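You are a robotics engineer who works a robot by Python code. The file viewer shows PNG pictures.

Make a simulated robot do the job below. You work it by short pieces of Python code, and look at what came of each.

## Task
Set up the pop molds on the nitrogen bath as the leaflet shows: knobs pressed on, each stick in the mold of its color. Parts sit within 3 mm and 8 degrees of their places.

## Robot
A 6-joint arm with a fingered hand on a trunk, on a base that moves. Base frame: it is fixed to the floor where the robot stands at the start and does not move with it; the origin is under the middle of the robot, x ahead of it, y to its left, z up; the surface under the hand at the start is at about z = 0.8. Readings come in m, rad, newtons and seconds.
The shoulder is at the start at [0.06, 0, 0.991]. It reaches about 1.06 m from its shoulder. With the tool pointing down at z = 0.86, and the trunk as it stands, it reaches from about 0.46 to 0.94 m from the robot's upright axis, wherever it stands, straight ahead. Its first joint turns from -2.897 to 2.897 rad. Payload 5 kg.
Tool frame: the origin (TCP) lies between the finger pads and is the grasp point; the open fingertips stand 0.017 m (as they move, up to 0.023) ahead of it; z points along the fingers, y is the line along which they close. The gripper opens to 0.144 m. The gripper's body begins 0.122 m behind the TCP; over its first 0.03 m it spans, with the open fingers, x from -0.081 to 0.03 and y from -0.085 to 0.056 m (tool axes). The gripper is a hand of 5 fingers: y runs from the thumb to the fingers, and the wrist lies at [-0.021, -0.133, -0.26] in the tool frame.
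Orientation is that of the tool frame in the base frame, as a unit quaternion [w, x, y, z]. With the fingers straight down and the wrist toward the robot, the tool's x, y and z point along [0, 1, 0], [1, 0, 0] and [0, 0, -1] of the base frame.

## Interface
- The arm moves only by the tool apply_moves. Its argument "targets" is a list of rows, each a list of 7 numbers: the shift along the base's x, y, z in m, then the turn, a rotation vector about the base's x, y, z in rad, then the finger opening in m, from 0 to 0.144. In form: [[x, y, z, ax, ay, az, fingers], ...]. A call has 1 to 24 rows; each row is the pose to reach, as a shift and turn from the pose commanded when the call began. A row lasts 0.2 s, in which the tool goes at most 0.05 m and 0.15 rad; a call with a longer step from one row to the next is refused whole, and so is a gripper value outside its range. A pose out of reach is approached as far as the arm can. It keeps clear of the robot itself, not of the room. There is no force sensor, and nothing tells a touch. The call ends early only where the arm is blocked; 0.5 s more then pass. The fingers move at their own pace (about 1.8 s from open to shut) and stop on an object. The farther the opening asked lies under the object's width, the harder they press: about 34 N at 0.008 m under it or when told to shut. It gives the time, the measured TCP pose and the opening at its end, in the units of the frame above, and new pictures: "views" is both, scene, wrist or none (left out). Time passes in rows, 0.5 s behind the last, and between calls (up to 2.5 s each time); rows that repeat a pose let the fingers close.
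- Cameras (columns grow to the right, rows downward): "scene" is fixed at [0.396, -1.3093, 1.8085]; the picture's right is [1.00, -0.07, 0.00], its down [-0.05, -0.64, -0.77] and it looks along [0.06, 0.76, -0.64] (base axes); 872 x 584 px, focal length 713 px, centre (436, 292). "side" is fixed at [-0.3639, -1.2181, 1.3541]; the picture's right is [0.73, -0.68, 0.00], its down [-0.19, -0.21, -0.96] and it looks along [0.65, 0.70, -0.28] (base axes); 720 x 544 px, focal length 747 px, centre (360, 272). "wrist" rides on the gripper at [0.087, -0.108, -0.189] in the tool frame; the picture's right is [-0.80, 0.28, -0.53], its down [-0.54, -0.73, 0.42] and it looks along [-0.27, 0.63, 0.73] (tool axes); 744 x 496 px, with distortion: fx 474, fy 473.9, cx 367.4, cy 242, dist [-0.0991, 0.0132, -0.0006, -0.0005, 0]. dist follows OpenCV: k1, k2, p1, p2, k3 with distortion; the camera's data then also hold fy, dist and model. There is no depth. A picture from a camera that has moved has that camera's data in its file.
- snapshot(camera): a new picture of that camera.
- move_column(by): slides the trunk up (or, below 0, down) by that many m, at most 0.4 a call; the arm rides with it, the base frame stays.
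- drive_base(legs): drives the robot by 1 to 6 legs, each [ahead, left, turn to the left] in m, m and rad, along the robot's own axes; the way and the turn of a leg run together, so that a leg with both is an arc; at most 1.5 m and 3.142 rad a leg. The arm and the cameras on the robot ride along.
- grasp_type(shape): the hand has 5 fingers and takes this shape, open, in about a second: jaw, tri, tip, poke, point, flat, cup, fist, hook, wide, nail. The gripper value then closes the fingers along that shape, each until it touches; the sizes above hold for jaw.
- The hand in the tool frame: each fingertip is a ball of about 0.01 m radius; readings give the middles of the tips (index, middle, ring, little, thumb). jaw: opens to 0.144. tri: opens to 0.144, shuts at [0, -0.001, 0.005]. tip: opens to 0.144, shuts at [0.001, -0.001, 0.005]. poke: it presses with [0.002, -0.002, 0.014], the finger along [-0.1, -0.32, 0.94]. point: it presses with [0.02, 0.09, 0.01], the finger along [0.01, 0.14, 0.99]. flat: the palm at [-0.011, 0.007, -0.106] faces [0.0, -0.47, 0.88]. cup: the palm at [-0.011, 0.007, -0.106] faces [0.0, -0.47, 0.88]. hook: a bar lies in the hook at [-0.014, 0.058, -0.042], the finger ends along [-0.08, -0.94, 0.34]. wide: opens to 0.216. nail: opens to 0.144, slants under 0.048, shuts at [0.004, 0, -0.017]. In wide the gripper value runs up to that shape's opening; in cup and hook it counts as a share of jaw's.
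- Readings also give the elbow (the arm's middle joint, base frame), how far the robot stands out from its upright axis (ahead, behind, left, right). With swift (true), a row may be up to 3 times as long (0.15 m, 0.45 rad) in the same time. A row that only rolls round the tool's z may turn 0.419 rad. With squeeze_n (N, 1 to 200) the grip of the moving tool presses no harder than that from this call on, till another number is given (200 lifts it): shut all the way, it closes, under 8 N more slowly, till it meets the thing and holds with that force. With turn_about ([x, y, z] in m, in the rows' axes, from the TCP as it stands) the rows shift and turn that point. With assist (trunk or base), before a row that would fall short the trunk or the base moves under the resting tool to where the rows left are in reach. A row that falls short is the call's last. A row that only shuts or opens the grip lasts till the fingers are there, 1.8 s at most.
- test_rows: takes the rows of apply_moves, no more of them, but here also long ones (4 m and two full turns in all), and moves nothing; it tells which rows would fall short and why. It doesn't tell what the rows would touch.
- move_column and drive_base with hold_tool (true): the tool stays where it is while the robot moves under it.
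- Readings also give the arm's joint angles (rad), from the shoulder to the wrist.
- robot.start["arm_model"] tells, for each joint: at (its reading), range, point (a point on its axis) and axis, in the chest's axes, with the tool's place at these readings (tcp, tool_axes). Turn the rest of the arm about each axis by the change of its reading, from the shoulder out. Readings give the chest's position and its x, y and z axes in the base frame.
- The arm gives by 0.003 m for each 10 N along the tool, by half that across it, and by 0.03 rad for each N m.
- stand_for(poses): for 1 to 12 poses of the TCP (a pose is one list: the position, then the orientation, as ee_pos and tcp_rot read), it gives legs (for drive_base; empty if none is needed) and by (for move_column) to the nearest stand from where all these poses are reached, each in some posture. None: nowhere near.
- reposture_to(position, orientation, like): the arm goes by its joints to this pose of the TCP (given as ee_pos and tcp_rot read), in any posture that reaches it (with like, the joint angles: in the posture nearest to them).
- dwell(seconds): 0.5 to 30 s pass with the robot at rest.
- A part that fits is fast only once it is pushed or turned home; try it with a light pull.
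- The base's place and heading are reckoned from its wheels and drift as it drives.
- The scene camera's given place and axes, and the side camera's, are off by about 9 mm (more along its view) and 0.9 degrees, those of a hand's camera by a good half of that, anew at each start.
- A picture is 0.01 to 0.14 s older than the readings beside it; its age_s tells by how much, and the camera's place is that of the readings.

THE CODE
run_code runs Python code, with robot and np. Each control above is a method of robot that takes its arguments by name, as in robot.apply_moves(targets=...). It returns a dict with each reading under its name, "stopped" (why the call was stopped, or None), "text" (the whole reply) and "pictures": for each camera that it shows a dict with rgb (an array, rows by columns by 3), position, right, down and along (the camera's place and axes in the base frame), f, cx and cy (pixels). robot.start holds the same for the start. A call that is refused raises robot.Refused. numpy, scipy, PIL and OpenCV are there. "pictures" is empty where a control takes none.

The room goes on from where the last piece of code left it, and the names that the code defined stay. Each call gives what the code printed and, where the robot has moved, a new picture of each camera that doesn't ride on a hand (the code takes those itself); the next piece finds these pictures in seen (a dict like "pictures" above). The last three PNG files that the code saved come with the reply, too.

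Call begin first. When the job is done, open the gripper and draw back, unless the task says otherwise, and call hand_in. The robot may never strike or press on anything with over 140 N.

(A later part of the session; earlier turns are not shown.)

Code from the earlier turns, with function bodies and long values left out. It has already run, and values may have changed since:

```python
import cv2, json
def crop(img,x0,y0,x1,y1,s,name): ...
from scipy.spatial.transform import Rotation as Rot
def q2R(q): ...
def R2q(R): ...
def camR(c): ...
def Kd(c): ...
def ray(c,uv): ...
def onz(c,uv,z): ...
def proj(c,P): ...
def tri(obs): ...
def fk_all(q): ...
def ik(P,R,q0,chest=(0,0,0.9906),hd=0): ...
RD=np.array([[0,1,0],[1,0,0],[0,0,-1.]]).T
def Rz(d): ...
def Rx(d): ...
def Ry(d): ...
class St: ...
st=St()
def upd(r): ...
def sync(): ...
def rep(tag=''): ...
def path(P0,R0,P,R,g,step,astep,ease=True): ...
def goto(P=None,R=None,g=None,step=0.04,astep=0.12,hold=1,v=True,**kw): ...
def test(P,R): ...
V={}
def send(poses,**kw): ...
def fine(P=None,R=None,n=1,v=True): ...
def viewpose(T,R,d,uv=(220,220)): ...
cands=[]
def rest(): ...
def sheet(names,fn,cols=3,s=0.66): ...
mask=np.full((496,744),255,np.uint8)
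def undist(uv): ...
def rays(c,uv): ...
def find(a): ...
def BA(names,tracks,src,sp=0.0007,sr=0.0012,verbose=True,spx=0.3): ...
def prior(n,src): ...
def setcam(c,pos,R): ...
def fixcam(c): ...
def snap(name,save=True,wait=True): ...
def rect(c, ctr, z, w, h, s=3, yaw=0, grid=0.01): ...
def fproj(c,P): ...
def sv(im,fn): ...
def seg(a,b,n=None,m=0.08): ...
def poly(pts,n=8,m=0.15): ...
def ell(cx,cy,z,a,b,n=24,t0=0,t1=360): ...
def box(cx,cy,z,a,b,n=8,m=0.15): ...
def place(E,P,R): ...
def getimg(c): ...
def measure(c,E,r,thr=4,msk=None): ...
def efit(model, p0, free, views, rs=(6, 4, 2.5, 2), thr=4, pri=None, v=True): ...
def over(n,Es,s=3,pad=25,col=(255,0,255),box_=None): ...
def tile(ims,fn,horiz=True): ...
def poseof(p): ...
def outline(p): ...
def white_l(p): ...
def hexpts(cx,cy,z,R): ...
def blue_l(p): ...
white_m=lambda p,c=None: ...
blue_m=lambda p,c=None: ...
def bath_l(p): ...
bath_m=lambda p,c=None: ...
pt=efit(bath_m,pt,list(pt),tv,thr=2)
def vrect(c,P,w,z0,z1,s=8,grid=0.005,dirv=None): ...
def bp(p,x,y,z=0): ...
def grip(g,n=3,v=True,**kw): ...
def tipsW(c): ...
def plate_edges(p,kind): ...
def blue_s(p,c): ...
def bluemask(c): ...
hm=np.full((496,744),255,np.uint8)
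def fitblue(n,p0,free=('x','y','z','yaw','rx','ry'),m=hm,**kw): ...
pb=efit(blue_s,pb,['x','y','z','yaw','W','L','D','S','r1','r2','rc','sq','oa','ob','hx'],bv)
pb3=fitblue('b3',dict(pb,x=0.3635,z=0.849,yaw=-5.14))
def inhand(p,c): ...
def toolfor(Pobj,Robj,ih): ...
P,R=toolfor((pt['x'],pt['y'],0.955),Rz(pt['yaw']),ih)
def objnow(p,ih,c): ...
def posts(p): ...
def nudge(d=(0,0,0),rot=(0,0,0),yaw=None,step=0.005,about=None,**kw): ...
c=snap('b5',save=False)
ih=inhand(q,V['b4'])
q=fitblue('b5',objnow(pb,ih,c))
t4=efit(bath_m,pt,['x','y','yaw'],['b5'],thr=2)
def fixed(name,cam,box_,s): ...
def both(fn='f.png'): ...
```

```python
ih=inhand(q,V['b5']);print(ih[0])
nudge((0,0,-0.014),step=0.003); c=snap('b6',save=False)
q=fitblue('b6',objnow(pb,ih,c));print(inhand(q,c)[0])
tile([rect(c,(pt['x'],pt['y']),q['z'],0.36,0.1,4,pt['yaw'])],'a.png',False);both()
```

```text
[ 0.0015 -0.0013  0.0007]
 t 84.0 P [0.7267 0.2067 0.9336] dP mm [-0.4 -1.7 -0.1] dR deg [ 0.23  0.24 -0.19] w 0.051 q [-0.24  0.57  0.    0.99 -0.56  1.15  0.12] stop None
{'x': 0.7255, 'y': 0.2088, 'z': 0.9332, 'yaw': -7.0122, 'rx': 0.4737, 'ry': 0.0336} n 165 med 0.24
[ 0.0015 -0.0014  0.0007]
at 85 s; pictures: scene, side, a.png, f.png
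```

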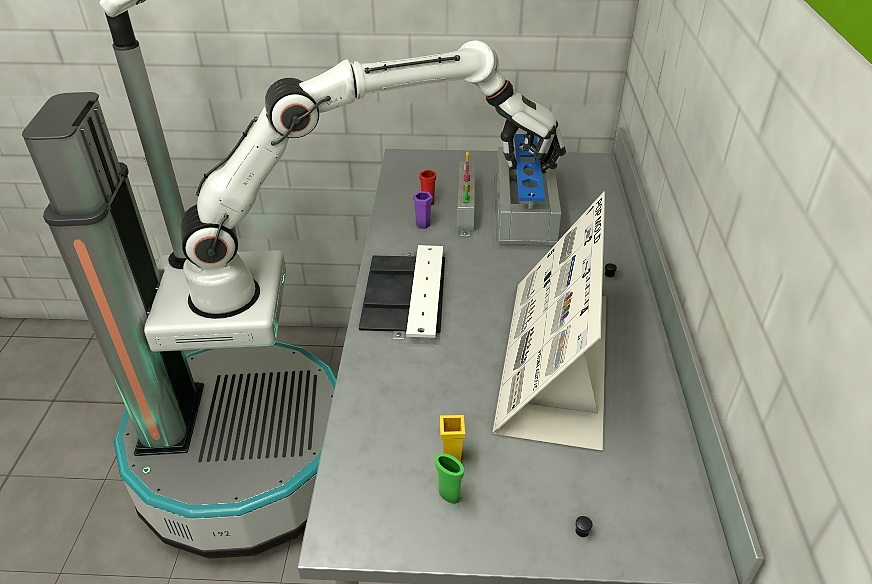

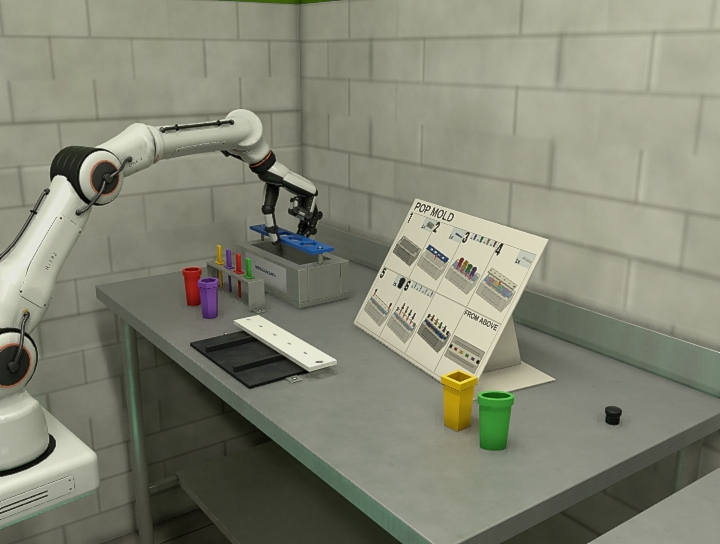

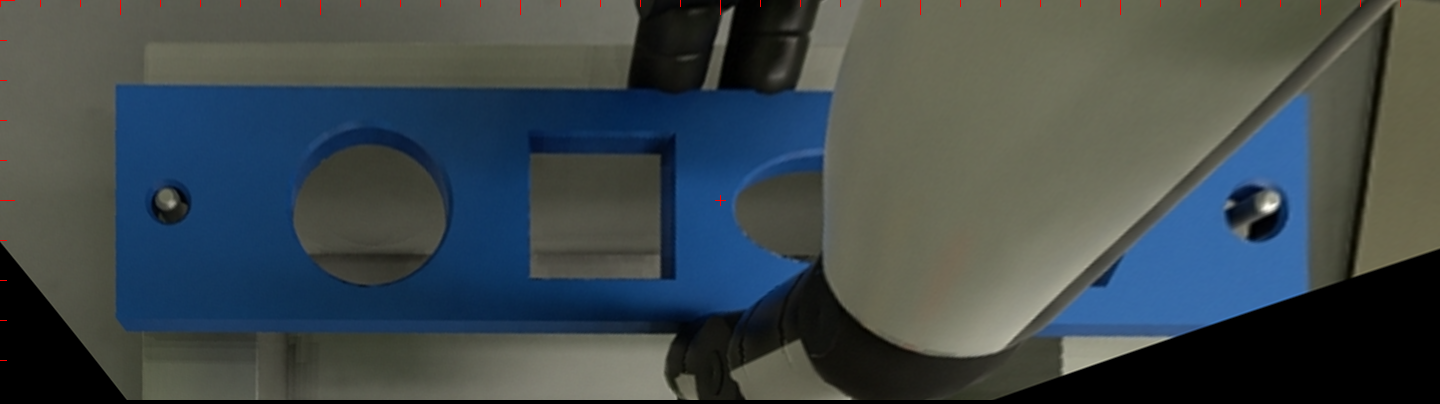

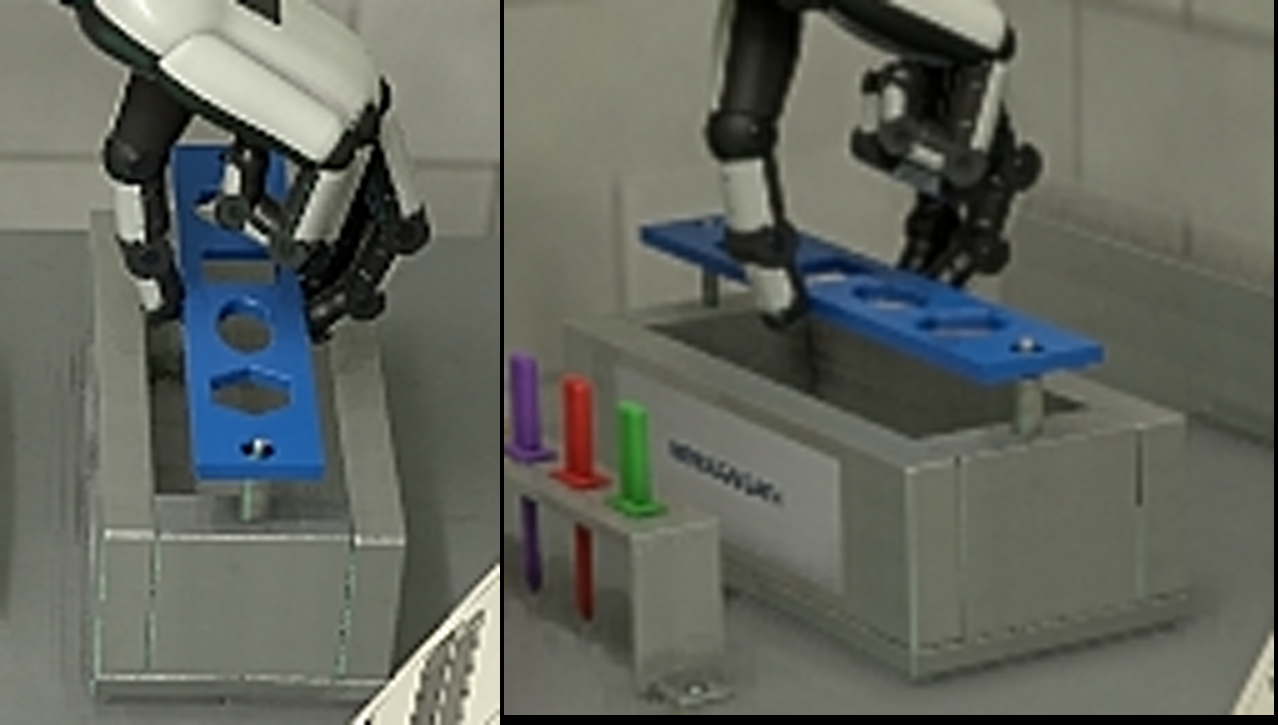

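```python
nudge((0.0008,-0.0004,0),(0,0,0.12),v=False)
nudge((0,0,-0.012),step=0.003); c=snap('b7',save=False)
q=fitblue('b7',objnow(pb,ih,c));print(inhand(q,c)[0])
nudge((0,0,-0.0135),step=0.003); c=snap('b8',save=False)
q=fitblue('b8',objnow(pb,ih,c));print(inhand(q,c)[0])
tile([rect(c,(pt['x'],pt['y']),q['z'],0.36,0.1,4,pt['yaw'])],'a.png',False);both()
```

```text
t 86.9 P [0.7267 0.2062 0.9218] dP mm [-1.2 -1.7  0.1] dR deg [ 0.31  0.15 -0.31] w 0.0511 q [-0.24  0.56  0.    1.02 -0.55  1.11  0.14] stop None
{'x': 0.7256, 'y': 0.2095, 'z': 0.9208, 'yaw': -7.1474, 'rx': 0.9107, 'ry': 0.176} n 163 med 0.27
[ 0.0016 -0.0009  0.0008]
 t 89.1 P [0.7277 0.2069 0.9083] dP mm [-0.2 -1.   0.1] dR deg [ 0.23  0.24 -0.31] w 0.0511 q [-0.24  0.56  0.    1.06 -0.54  1.07  0.17] stop None
{'x': 0.7271, 'y': 0.2083, 'z': 0.9072, 'yaw': -7.123, 'rx': 1.1902, 'ry': 0.1593} n 159 med 0.28
[ 0.0015 -0.0011  0.0008]
at 90 s; pictures: scene, side, a.png, f.png
```

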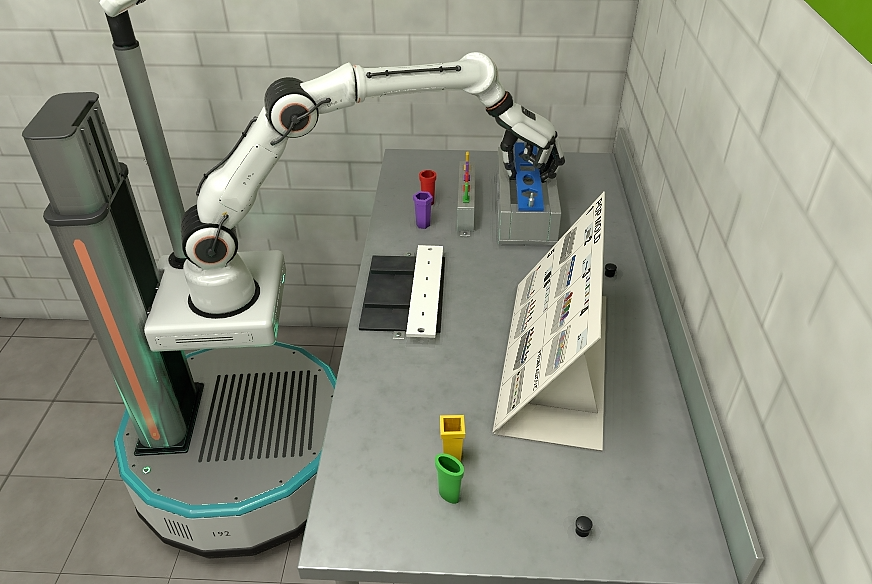

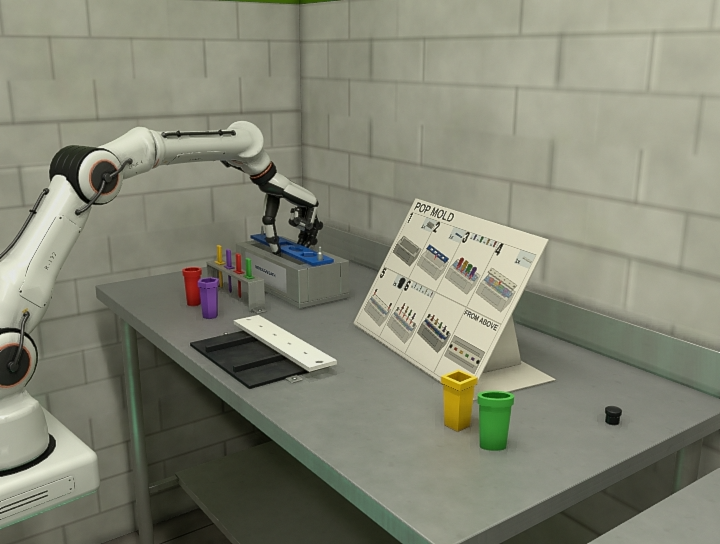

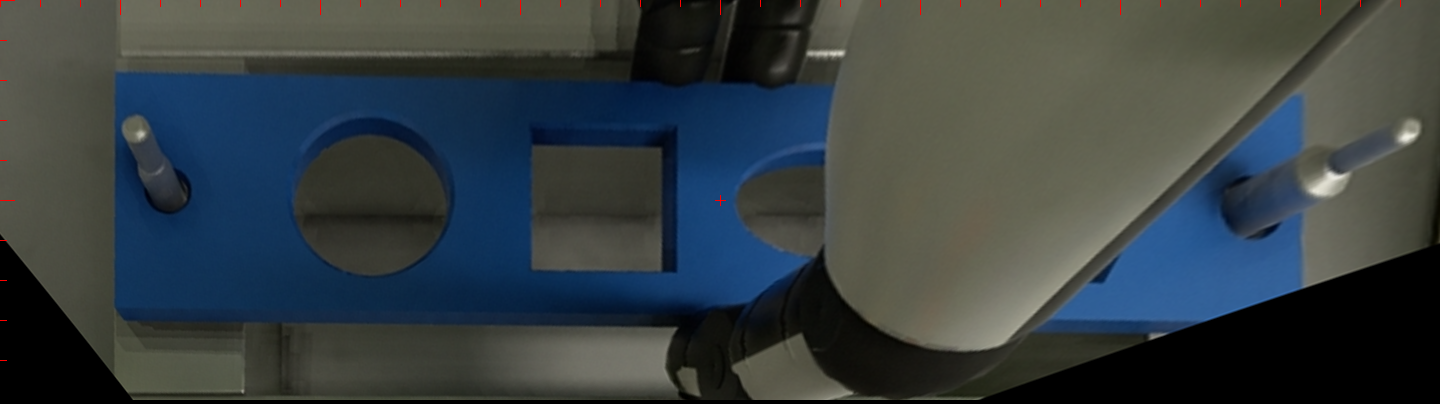

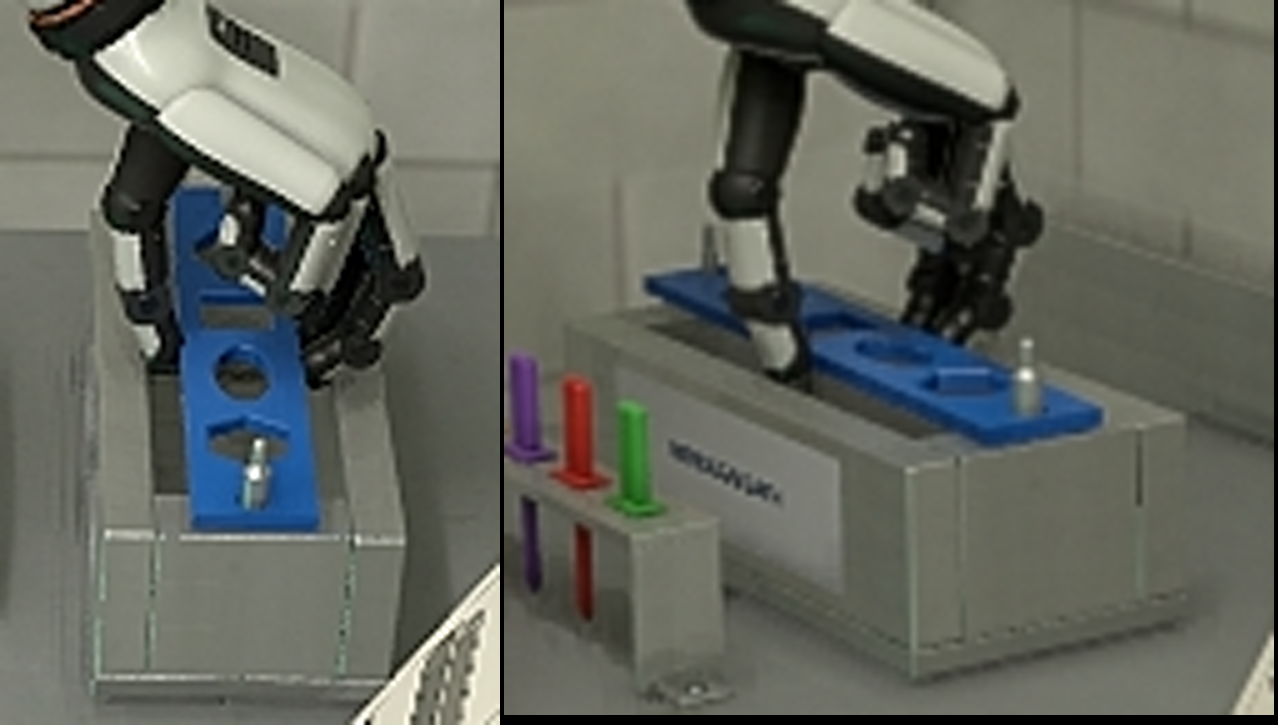

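```python
grip(0.064,n=4)
goto(st.P+[0,0,0.03],step=0.008,v=False)
goto(st.P+[-0.03,0,0.06],g=0.1,v=False)
P,R=cands[12];goto(P,R); c=snap('b9')
pB=fitblue('b9',dict(pb,x=pt['x'],y=pt['y'],z=pt['z']+0.008,yaw=pt['yaw']))
c['mask']=((hm>0)&(cv2.erode(bluemask(c),np.ones((5,5)))==0)).astype(np.uint8)*255
t4=efit(bath_m,pt,['x','y','z','yaw'],['b9'],thr=2)
R=Rz(0)@Ry(20)@RD;goto(viewpose((0.47,0.22,0.86),R,0.35,(250,250)),R); snap('m1')
R=Rz(20)@Ry(0)@RD;goto(viewpose((0.47,0.22,0.86),R,0.36,(230,230)),R); snap('m2')
```

```text
grip 0.064 -> 0.0652 [[0.0133, 0.045, 0.0055], [-0.0118, 0.0427, 0.0061], [-0.0347, -0.0101, -0.0788], [-0.0522, -0.0121, -0.0885], [0.0005, -0.0423, 0.0043]]
 t 95.8 P [0.6635 0.1416 1.012 ] dP mm [ 0.  -0.4  0. ] dR deg [-0.03 -0.06 -0.24] w 0.0986 q [-0.11  0.72  0.    0.48 -0.65  1.89 -0.5 ] stop None
{'x': 0.7273, 'y': 0.2093, 'z': 0.9035, 'yaw': -6.797, 'rx': 0.4444, 'ry': 0.6064} n 226 med 0.25
{'x': 0.7269, 'y': 0.2094, 'z': 0.8946, 'yaw': -6.8674} n 109 med 0.23
 t 98.9 P [0.4334 0.1597 0.9894] dP mm [-0.8 -1.1  2.3] dR deg [-0.17  0.03 -0.05] w 0.0986 q [-0.21 -0.04  0.    1.59 -0.52  1.56 -0.24] stop None
 t 101.6 P [0.4146 0.1159 0.9751] dP mm [-0.6 -0.9  1.1] dR deg [-0.32 -0.06 -0.05] w 0.0985 q [-0.   -0.36  0.    1.99 -0.03  1.07 -0.73] stop None
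at 102 s; pictures: scene, side, b9.png, m1.png, m2.png
```

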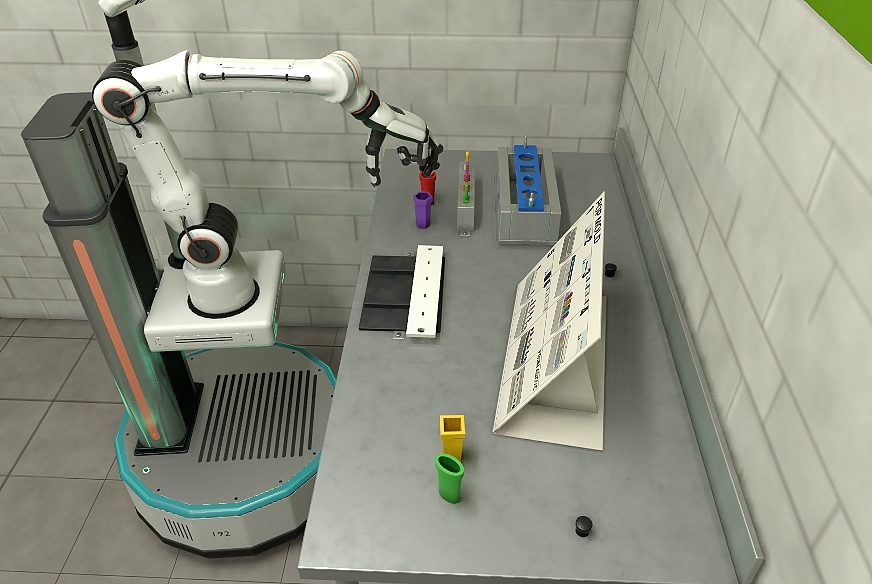

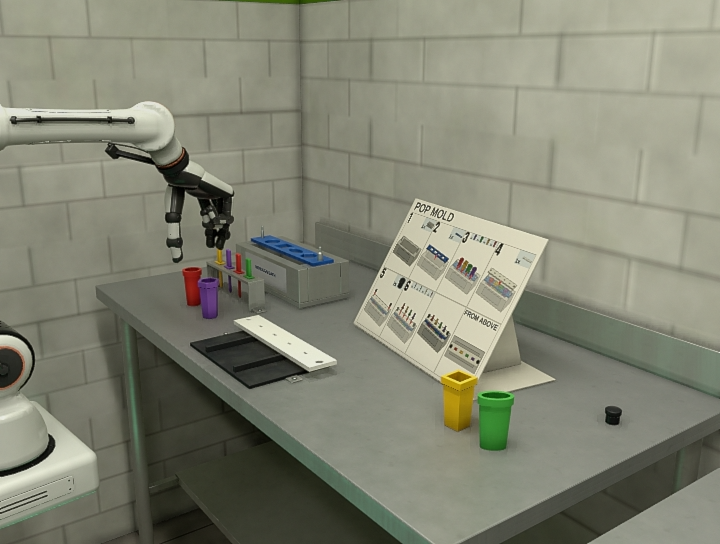

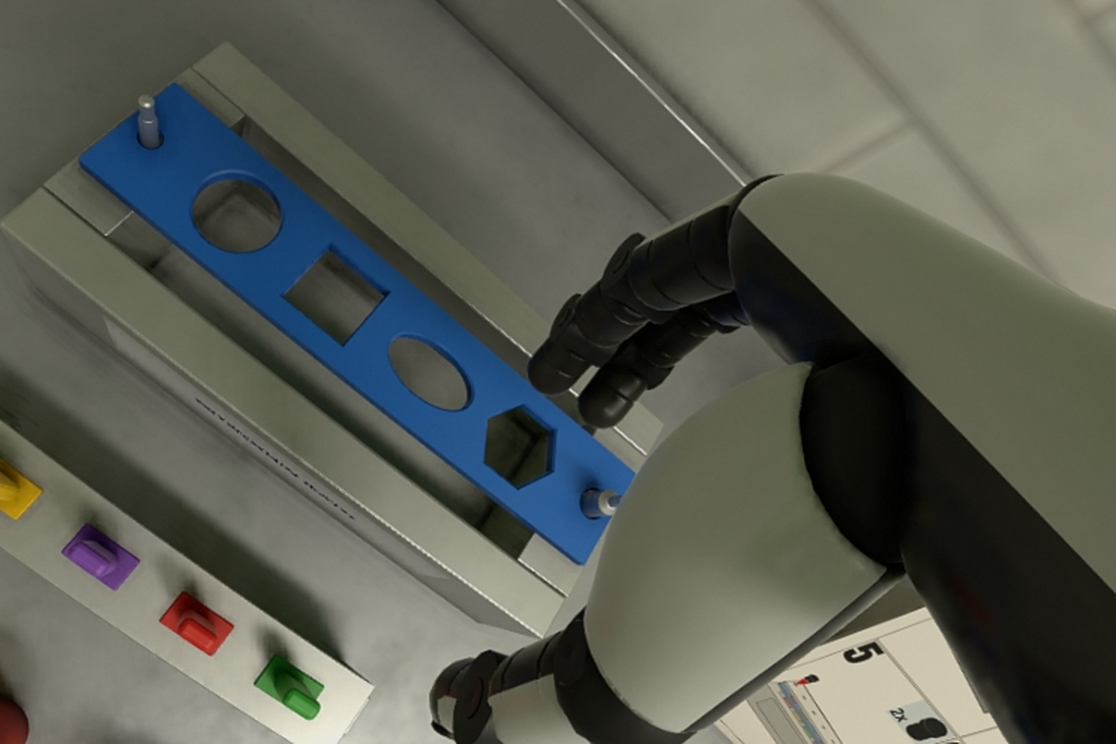

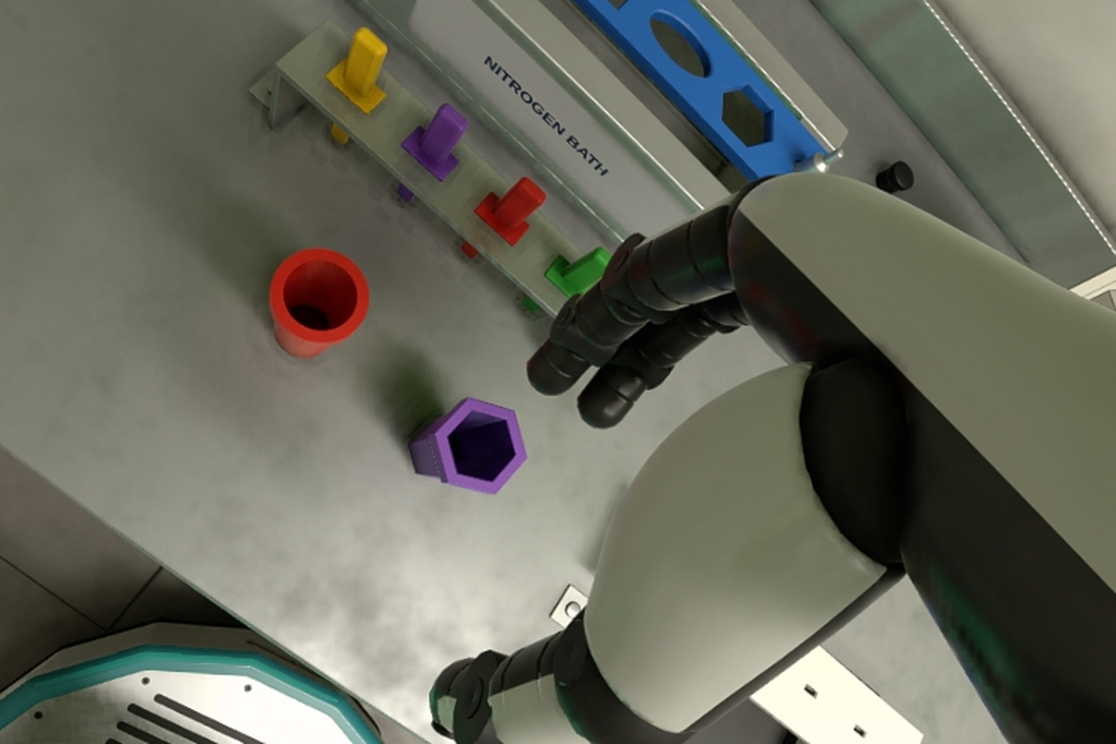

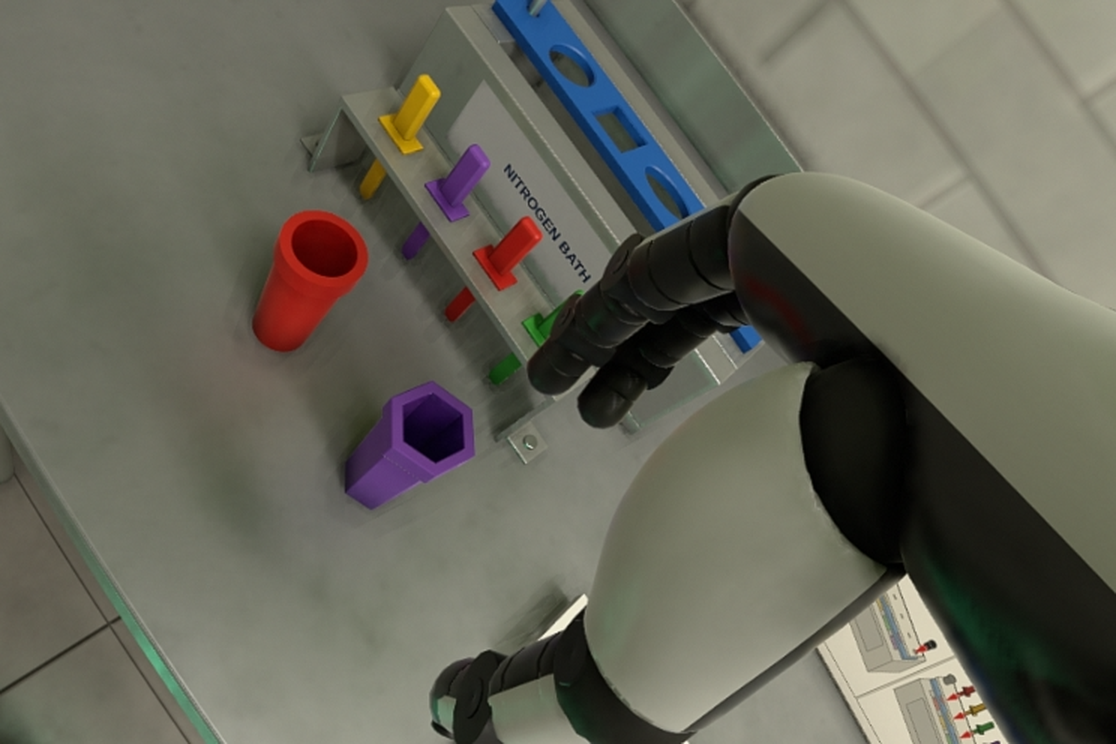

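```python
s=1/1.5
Pr,e=tri([(V['m1'],(320*s,296*s)),(V['m2'],(323*s,247*s)),(V['c3'],(20*s,490*s))]);print(Pr,e)
Pp,e=tri([(V['m1'],(481*s,446*s)),(V['m2'],(432*s,422*s)),(V['c3'],(227*s,620*s))]);print(Pp,e)
def section(kind,a,b,z,n=8):
    if kind in('red','green'): return ell(0,0,z,a,b,n*5)
    if kind=='yellow': return box(0,0,z,a,a,n+2)
    if kind=='purple': return poly(hexpts(0,0,z,a)[::-1],n)
def top_m(p,c=None):
    k=p['kind'];E=np.vstack([section(k,p['a'],p.get('b',p['a']),0),section(k,p['ai'],p.get('bi',p['ai']),0)]);return place(E,*poseof(p))
for n in ['m1','m2']: V[n]['mask']=mask
mr=dict(kind='red',x=Pr[0],y=Pr[1],z=Pr[2],yaw=0,a=0.022,ai=0.016)
mr=efit(top_m,mr,['x','y','z','a','ai'],['m1','m2','c3','k5','k2'])
v=onz(V['m1'],(526*s,457*s),Pp[2])-Pp;print(np.linalg.norm(v),np.degrees(np.arctan2(v[1],v[0]))-90)
mp=dict(kind='purple',x=Pp[0],y=Pp[1],z=Pp[2],yaw=(np.degrees(np.arctan2(v[1],v[0]))-90+30)%60-30,a=np.linalg.norm(v),ai=0.018)
mp=efit(top_m,mp,['x','y','z','yaw','a','ai'],['m1','m2','c3','k0','k2','k3','k4'])
tile([over(n,top_m(m),4) for m in (mr,mp) for n in ['m1','m2']],'a.png')
tile([vrect('m2',(mr['x'],mr['y']),0.06,0.78,0.91,6),vrect('k5',(mr['x'],mr['y']),0.06,0.78,0.91,6),vrect('m2',(mp['x'],mp['y']),0.06,0.78,0.91,6),vrect('k3',(mp['x'],mp['y']),0.06,0.78,0.91,6)],'b.png')
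```

```text
[0.4839 0.2614 0.8812] [0.001, 0.0006, 0.0011]
[0.4641 0.1608 0.8852] [0.0005, 0.0012, 0.001]
{'x': 0.4837, 'y': 0.2613, 'z': 0.8823, 'a': 0.0219, 'ai': 0.0164} n 335 med 0.43
0.02406642772250821 -163.151485223824
{'x': 0.4644, 'y': 0.1604, 'z': 0.8833, 'yaw': 16.4339, 'a': 0.0241, 'ai': 0.018} n 663 med 0.42
at 102 s; pictures: a.png, b.png
```

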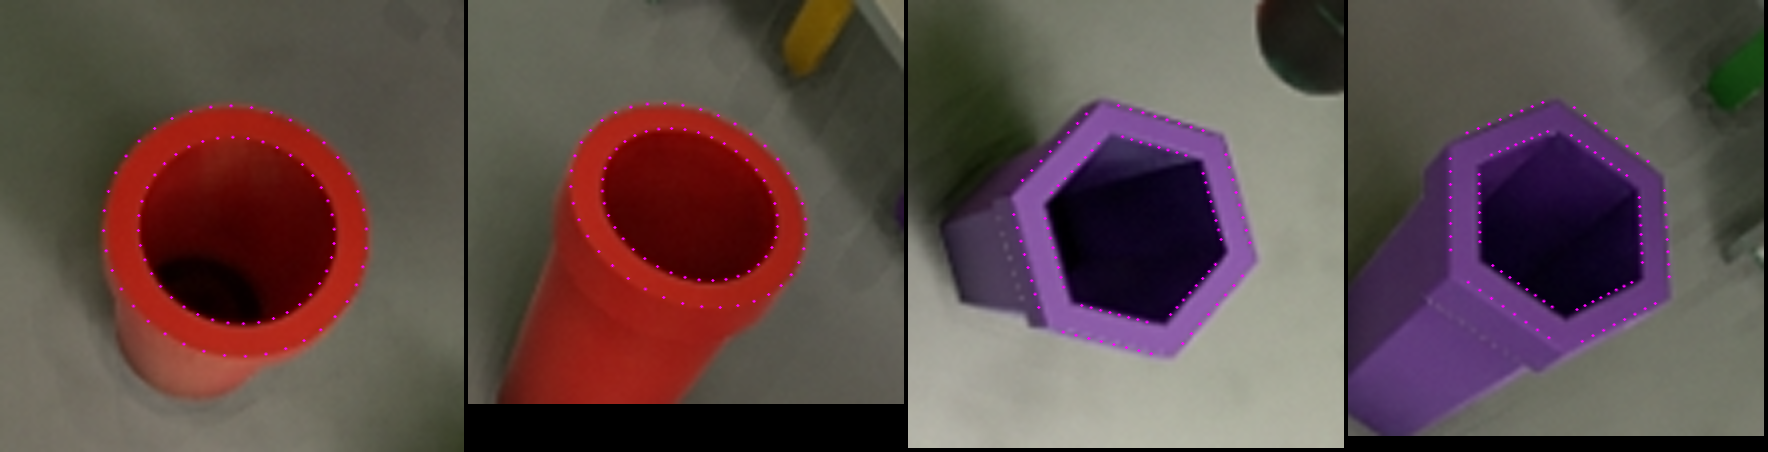

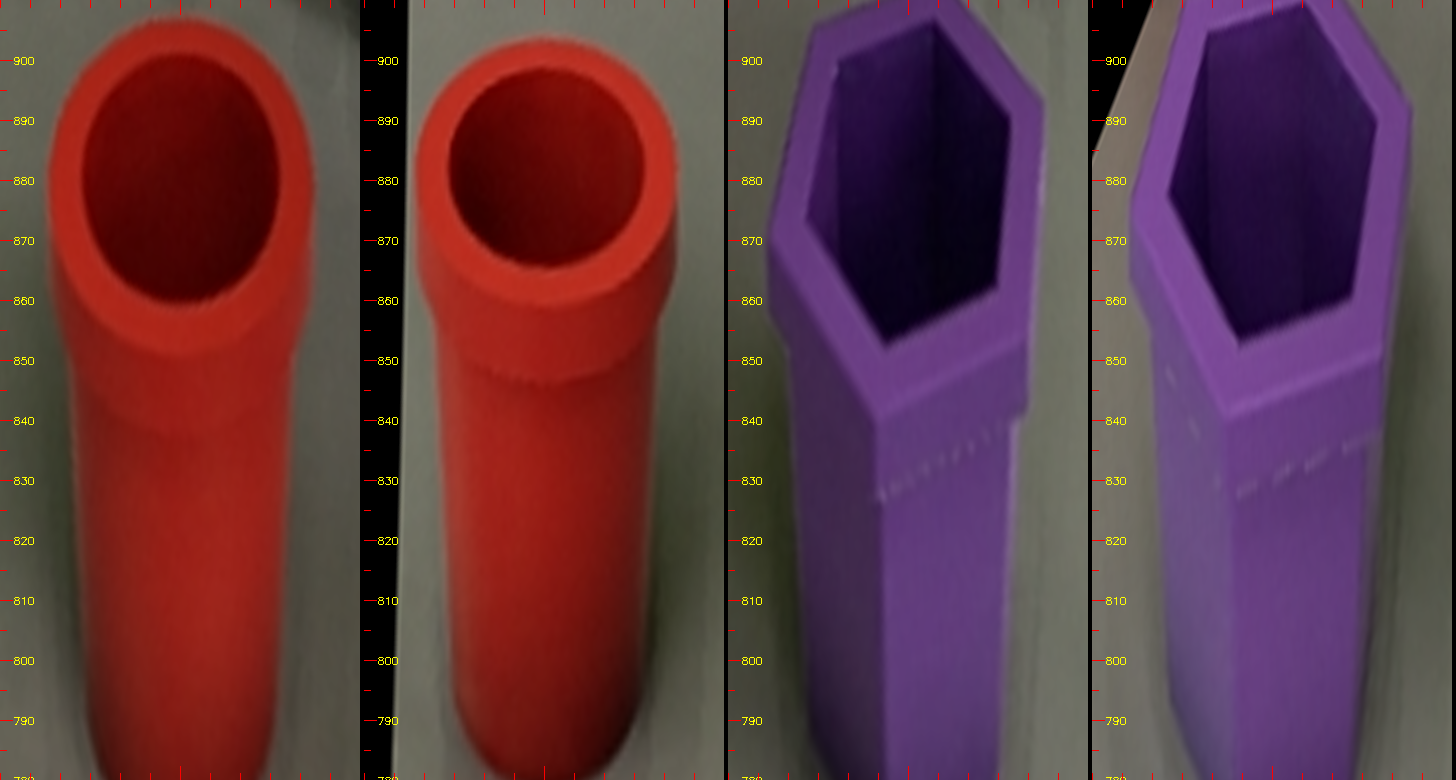

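```python
from scipy.spatial import ConvexHull
def ring(kind,a,b,z):
    if kind in('red','green'):
        t=np.radians(np.arange(48)*7.5);return np.c_[a*np.cos(t),b*np.sin(t),z+0*t]
    if kind=='yellow': return np.array([(-a,-a,z),(a,-a,z),(a,a,z),(-a,a,z)])
    return np.array(hexpts(0,0,z,a))
def hull_edges(c,P,R,parts,parts0=None,P0=None,R0=None,dens=0.003):
    # parts: list of local vertex arrays (convex); silhouette of the union, topology fixed at the parts0/P0/R0 state
    out=[];H=[];UV=[]
    for v in parts0:
        uv=fproj(c,v@R0.T+P0);h=ConvexHull(uv);H.append(h);UV.append(uv)
    for k,(v,v0,h) in enumerate(zip(parts,parts0,H)):
        vs=h.vertices
        for i in range(len(vs)):
            a,b=vs[i],vs[(i+1)%len(vs)];L=np.linalg.norm(v0[a]-v0[b]);n=max(1,int(L/dens))
            t=((np.arange(n)+0.5)/n)[:,None]
            u=fproj(c,(v0[a]+(v0[b]-v0[a])*t)@R0.T+P0);ok=np.ones(n,bool)
            for j,hh in enumerate(H):
                if j!=k: ok&=(u@hh.equations[:,:2].T+hh.equations[:,2]).max(1)>1.0
            d=v[b]-v[a];out.append(np.c_[v[a]+d*t,np.tile(d/np.linalg.norm(d),(n,1))][ok])
    return place(np.vstack(out),P,R)
def mold_parts(p):
    k=p['kind'];a=p['a'];b=p.get('b',a);f=1.155 if k=='purple' else 1
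    return [np.vstack([ring(k,a,b,0),ring(k,a,b,-0.012)]),np.vstack([ring(k,a-f*p['d1'],b-f*p['d1'],-0.012),ring(k,a-f*p['d2'],b-f*p['d2'],-p['H'])])]
def mold_m(p,c):
    p0=c['p_vis'];E=hull_edges(c,*poseof(p),mold_parts(p),mold_parts(p0),*poseof(p0))
    k=p['kind'];return np.vstack([E,place(section(k,p['ai'],p.get('bi',p['ai']),0),*poseof(p))])
def fitm(model,p0,free,views,m=None,**kw):
    for n in views:
        V[n]['p_vis']=dict(p0)
        if m is not None: V[n]['mask']=m
    return efit(model,p0,list(free),views,**kw)
for m in (mr,mp): m.update(d1=0.003,d2=0.006,H=0.082,rx=0,ry=0)
mr=fitm(mold_m,mr,['x','y','z','a','ai','d1','d2','H'],['m1','m2','c3','k5','k2'])
mp=fitm(mold_m,mp,['x','y','z','yaw','a','ai','d1','d2','H'],['m1','m2','c3','k0','k2','k3','k4'])
Rp=Rz(mp['yaw'])@RD
goto((mp['x'],mp['y'],0.96),Rp,g=0.062,v=False)
goto((mp['x'],mp['y'],0.912),step=0.015);c=snap('p1')
q=fitm(mold_m,mp,['x','y','yaw'],['p1'],hm)
sv(over('p1',mold_m(q,c),2,box_=(0,0,744,496)),'p1.png')
```

```text
{'x': 0.4839, 'y': 0.2613, 'z': 0.8825, 'a': 0.0218, 'ai': 0.0164, 'd1': 0.0025, 'd2': 0.0058, 'H': 0.0839} n 507 med 0.41
{'x': 0.4644, 'y': 0.1604, 'z': 0.8832, 'yaw': 16.5108, 'a': 0.0241, 'ai': 0.018, 'd1': 0.0023, 'd2': 0.0062, 'H': 0.0844} n 842 med 0.36
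 t 105.9 P [0.4637 0.1599 0.9121] dP mm [-0.7 -0.5  0.1] dR deg [-0.09  0.07  0.  ] w 0.0627 q [-0.14 -0.21  0.    2.01 -0.08  0.82 -0.44] stop None
{'x': 0.4634, 'y': 0.1609, 'yaw': 16.125} n 125 med 0.22
at 106 s; pictures: scene, side, p1.png
```

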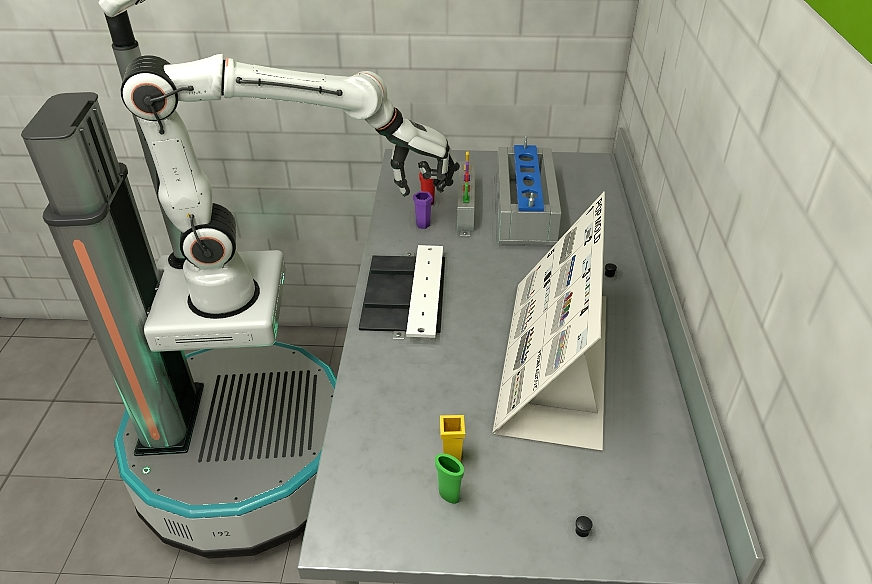

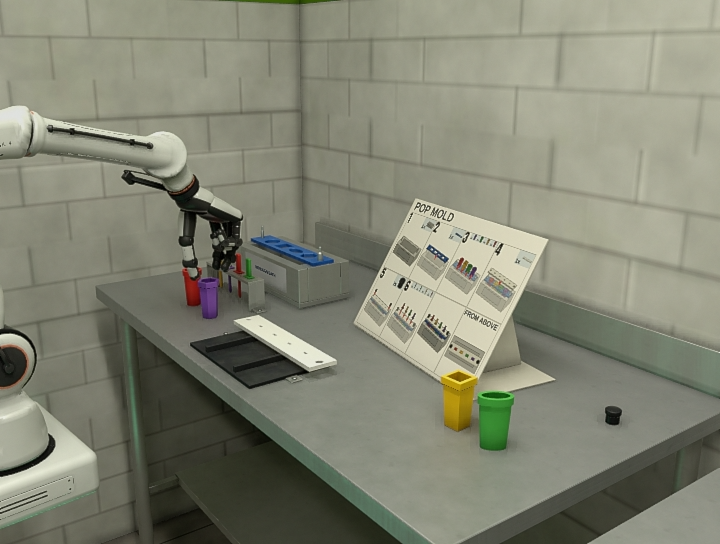

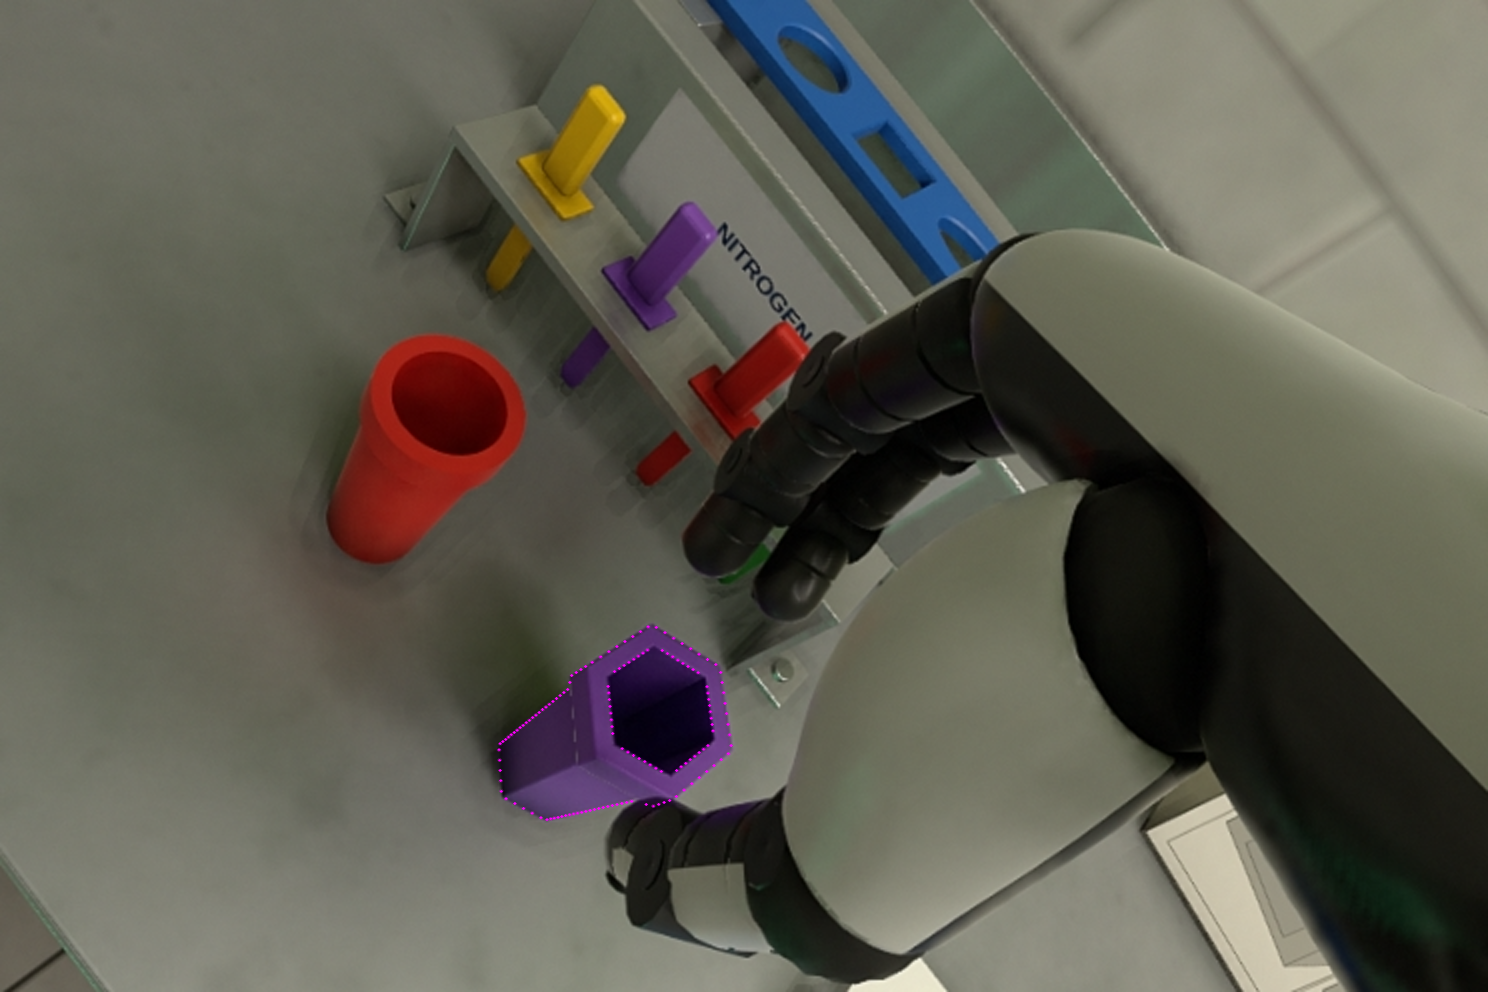

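```python
d=np.array([q['x'],q['y'],q['z']+0.0002])-c['mP'];print(d)
goto(st.P+d,step=0.008)
grip(0.0,n=4,squeeze_n=12)
goto(st.P+[0,0,0.02],step=0.006); c=snap('p2')
hm2=np.full((496,744),255,np.uint8)
cv2.fillPoly(hm2,[(np.array([(620,745),(700,735),(780,760),(790,700),(800,670),(745,650),(660,600),(660,520),(770,350),(1020,215),(1150,220),(1488,380),(1488,992),(1320,992),(1190,790),(910,985),(620,925)])/2).astype(np.int32)],0)
q2=fitm(mold_m,dict(q,z=q['z']+0.02),['x','y','z','yaw','rx','ry'],['p2'],hm2)
ih=inhand(q2,c);print(ih)
sv(over('p2',mold_m(q2,c),4,pad=60),'p2.png')
```

```text
[-0.0002  0.0017 -0.0285]
 t 107.9 P [0.4627 0.1615 0.8848] dP mm [-1.5 -0.6  1.3] dR deg [-0.09  0.07  0.  ] w 0.0627 q [-0.14 -0.2   0.    2.07 -0.05  0.74 -0.42] stop None
grip 0.0 -> 0.0369 [[0.0117, 0.0274, 0.0053], [-0.0122, 0.0284, 0.0065], [-0.0346, -0.0089, -0.0904], [-0.0508, -0.01, -0.0983], [0.0006, -0.0306, 0.0038]]
 t 112.0 P [0.4629 0.1606 0.9035] dP mm [-1.3 -1.5  0. ] dR deg [-0.09  0.07  0.  ] w 0.0347 q [-0.14 -0.21  0.    2.03 -0.07  0.8  -0.43] stop None
{'x': 0.4637, 'y': 0.1571, 'z': 0.9022, 'yaw': 9.1941, 'rx': 1.2357, 'ry': 1.2333} n 80 med 0.21
(array([-0.0039, -0.0003,  0.0012]), array([[-0.1273,  0.9915, -0.026 ],
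       [ 0.9917,  0.1278,  0.0171],
       [ 0.0203, -0.0236, -0.9995]]))
at 113 s; pictures: scene, side, p2.png
```

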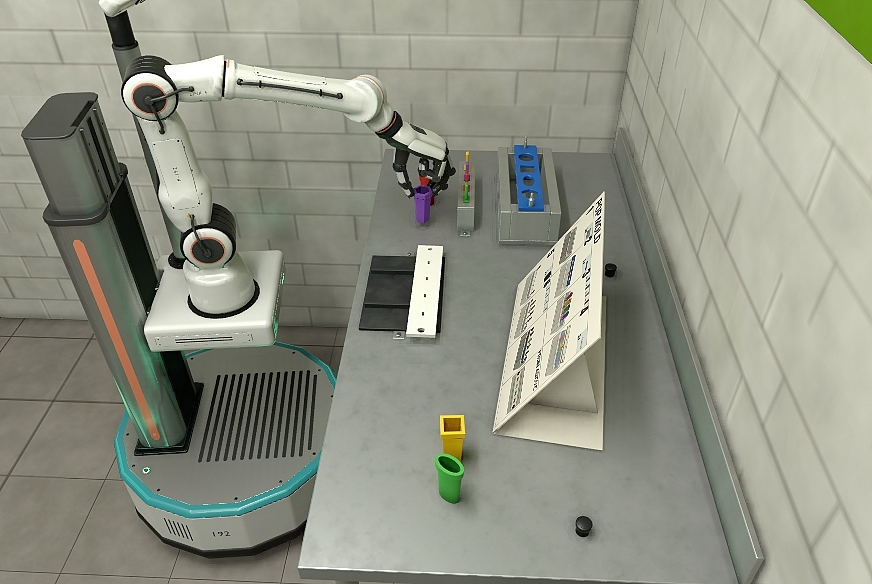

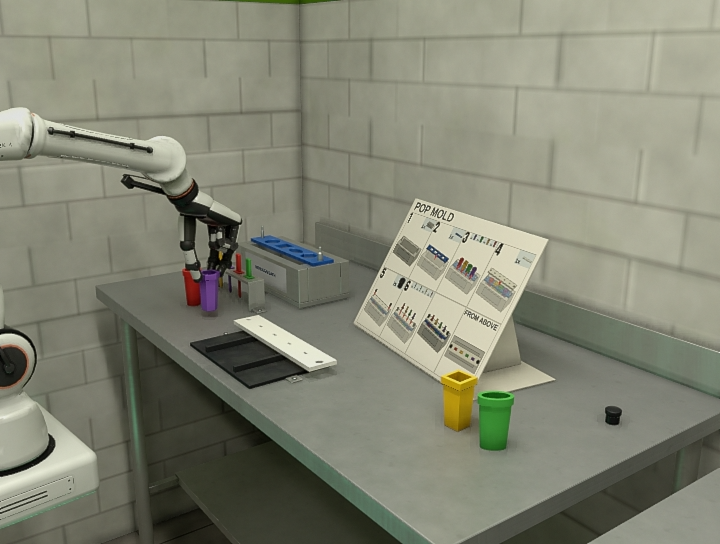

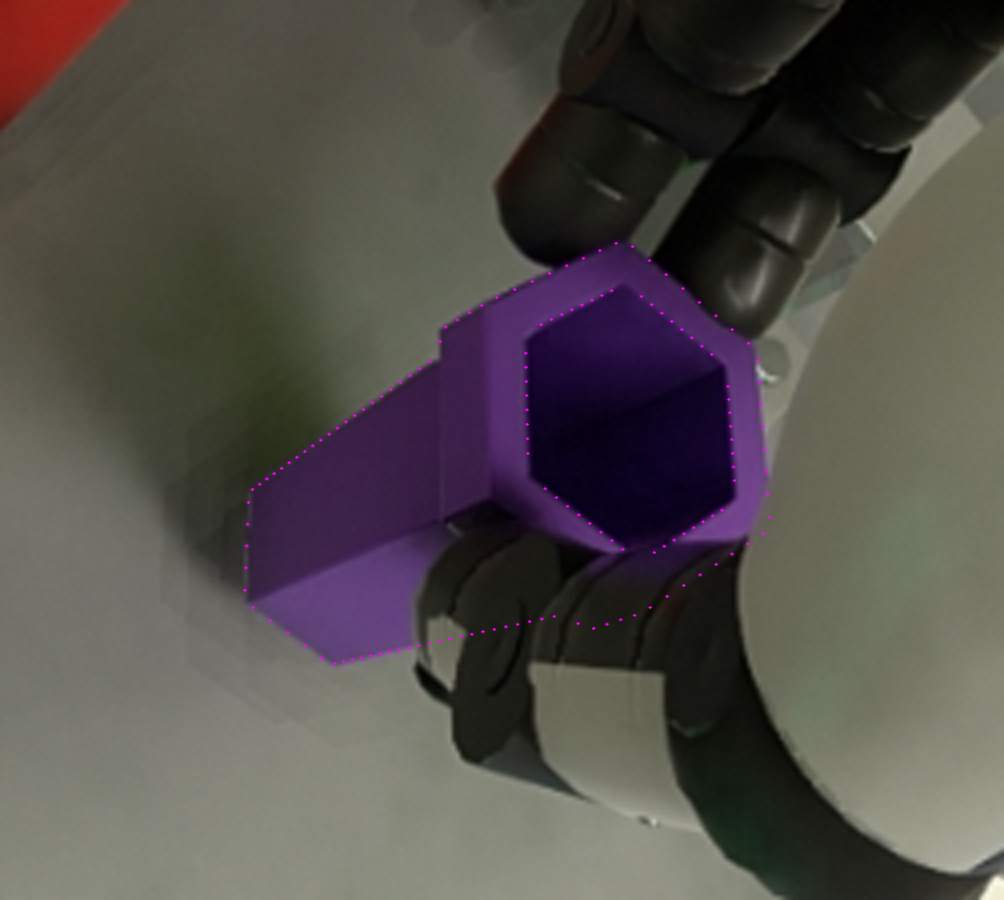

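```python
pB.update(x=0.727,y=0.2085,z=0.902,yaw=-6.85,rx=0,ry=0)
SL={'red':1.5,'yellow':0.5,'green':-0.5,'purple':-1.5}
def colmask(c,kind,dil=9):
    im=c['rgb'].astype(float);r,g,b=im[...,0],im[...,1],im[...,2]
    m={'purple':(b>g*1.35+4)&(r>g*1.15+2),'red':(r>g*1.9+5)&(r>b*1.9+5),'green':(g>r*1.5+4)&(g>b*1.5+4),'yellow':(r>b*2.2+10)&(g>b*1.7+8)&(g>r*0.55)}[kind].astype(np.uint8)
    m=cv2.morphologyEx(m,cv2.MORPH_OPEN,np.ones((2,2)));return cv2.dilate(m,np.ones((dil,dil)))*255
def look_mold(name,m,ih,yawoff=0,show=True):
    c=snap(name,save=False)
    fr=['x','y','z','rx','ry']+([] if m['kind']=='red' else ['yaw'])
    q=fitm(mold_m,objnow(m,ih,c),fr,[name],hm2,rs=(5,3,2,2))
    occ=np.zeros_like(hm)
    for k in SL: occ|=colmask(c,k,9)
    b=fitblue(name,pB,('x','y','yaw'),m=((hm>0)&(hm2>0)&(occ==0)).astype(np.uint8)*255,rs=(5,3,2))
    T=bp(b,0,SL[m['kind']]*0.0578);Y=Rz(b['yaw'])
    print('top-hole',(Y.T@(bp(q,0,0)-T)*1000).round(1),'bottom-hole',(Y.T@(bp(q,0,0,-0.083)-T)*1000).round(1),'dyaw',round(q['yaw']-b['yaw']-yawoff,1))
    if show: sv(over(name,np.vstack([mold_m(q,c) if c.update(p_vis=q) is None else 0,blue_s(b,c) if c.update(p_vis=b) is None else 0]),2,box_=(0,0,744,496)),name+'.png')
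    return q,b,T,inhand(q,c),c
def move_obj(q,c,Pt,Rt,step=0.006,**kw):
    # move so that the held object, now seen at q, comes to Pt,Rt (relative move)
    P,R=poseof(q);dR=Rt@R.T
    return goto(st.P+(np.array(Pt)+dR@(c['mP']-P)-c['mP']),dR@st.R,step=step,astep=0.06,**kw)
T=bp(pB,0,-0.0867)
goto([st.P[0],st.P[1],1.03],step=0.025,v=False)
P,R=toolfor((T[0],T[1],1.03),Rz(pB['yaw']),ih);print(test(P,R))
goto(P,R,step=0.03,v=False)
goto(P-[0,0,0.035],step=0.012)
q,b,T,ih,c=look_mold('p3',mp,ih);print(ih[0])
```

```text
every row is in reach
fingertips at the last pose, as now bent (base frame): [[0.743, 0.137, 1.025], [0.745, 0.113, 1.026], [0.709, 0.092, 1.125], [0.707, 0.076, 1.132], [0.688, 0.126, 1.027]]
 t 119.4 P [0.7173 0.1259 0.9953] dP mm [ 0.4 -0.4 -0.8] dR deg [0.03 0.18 0.  ] w 0.0351 q [-0.1   0.51  0.    0.93 -0.43  1.23 -0.24] stop None
{'x': 0.7168, 'y': 0.1211, 'z': 0.9952, 'rx': 0.0418, 'ry': 0.5232, 'yaw': -8.159} n 79 med 0.25
{'x': 0.7272, 'y': 0.2085, 'yaw': -7.0168} n 177 med 0.23
top-hole [ 0.4 -1.4 93.2] bottom-hole [-0.4 -1.3 10.2] dyaw -1.1
[-0.0044 -0.0002  0.0006]
at 120 s; pictures: scene, side, p3.png
```

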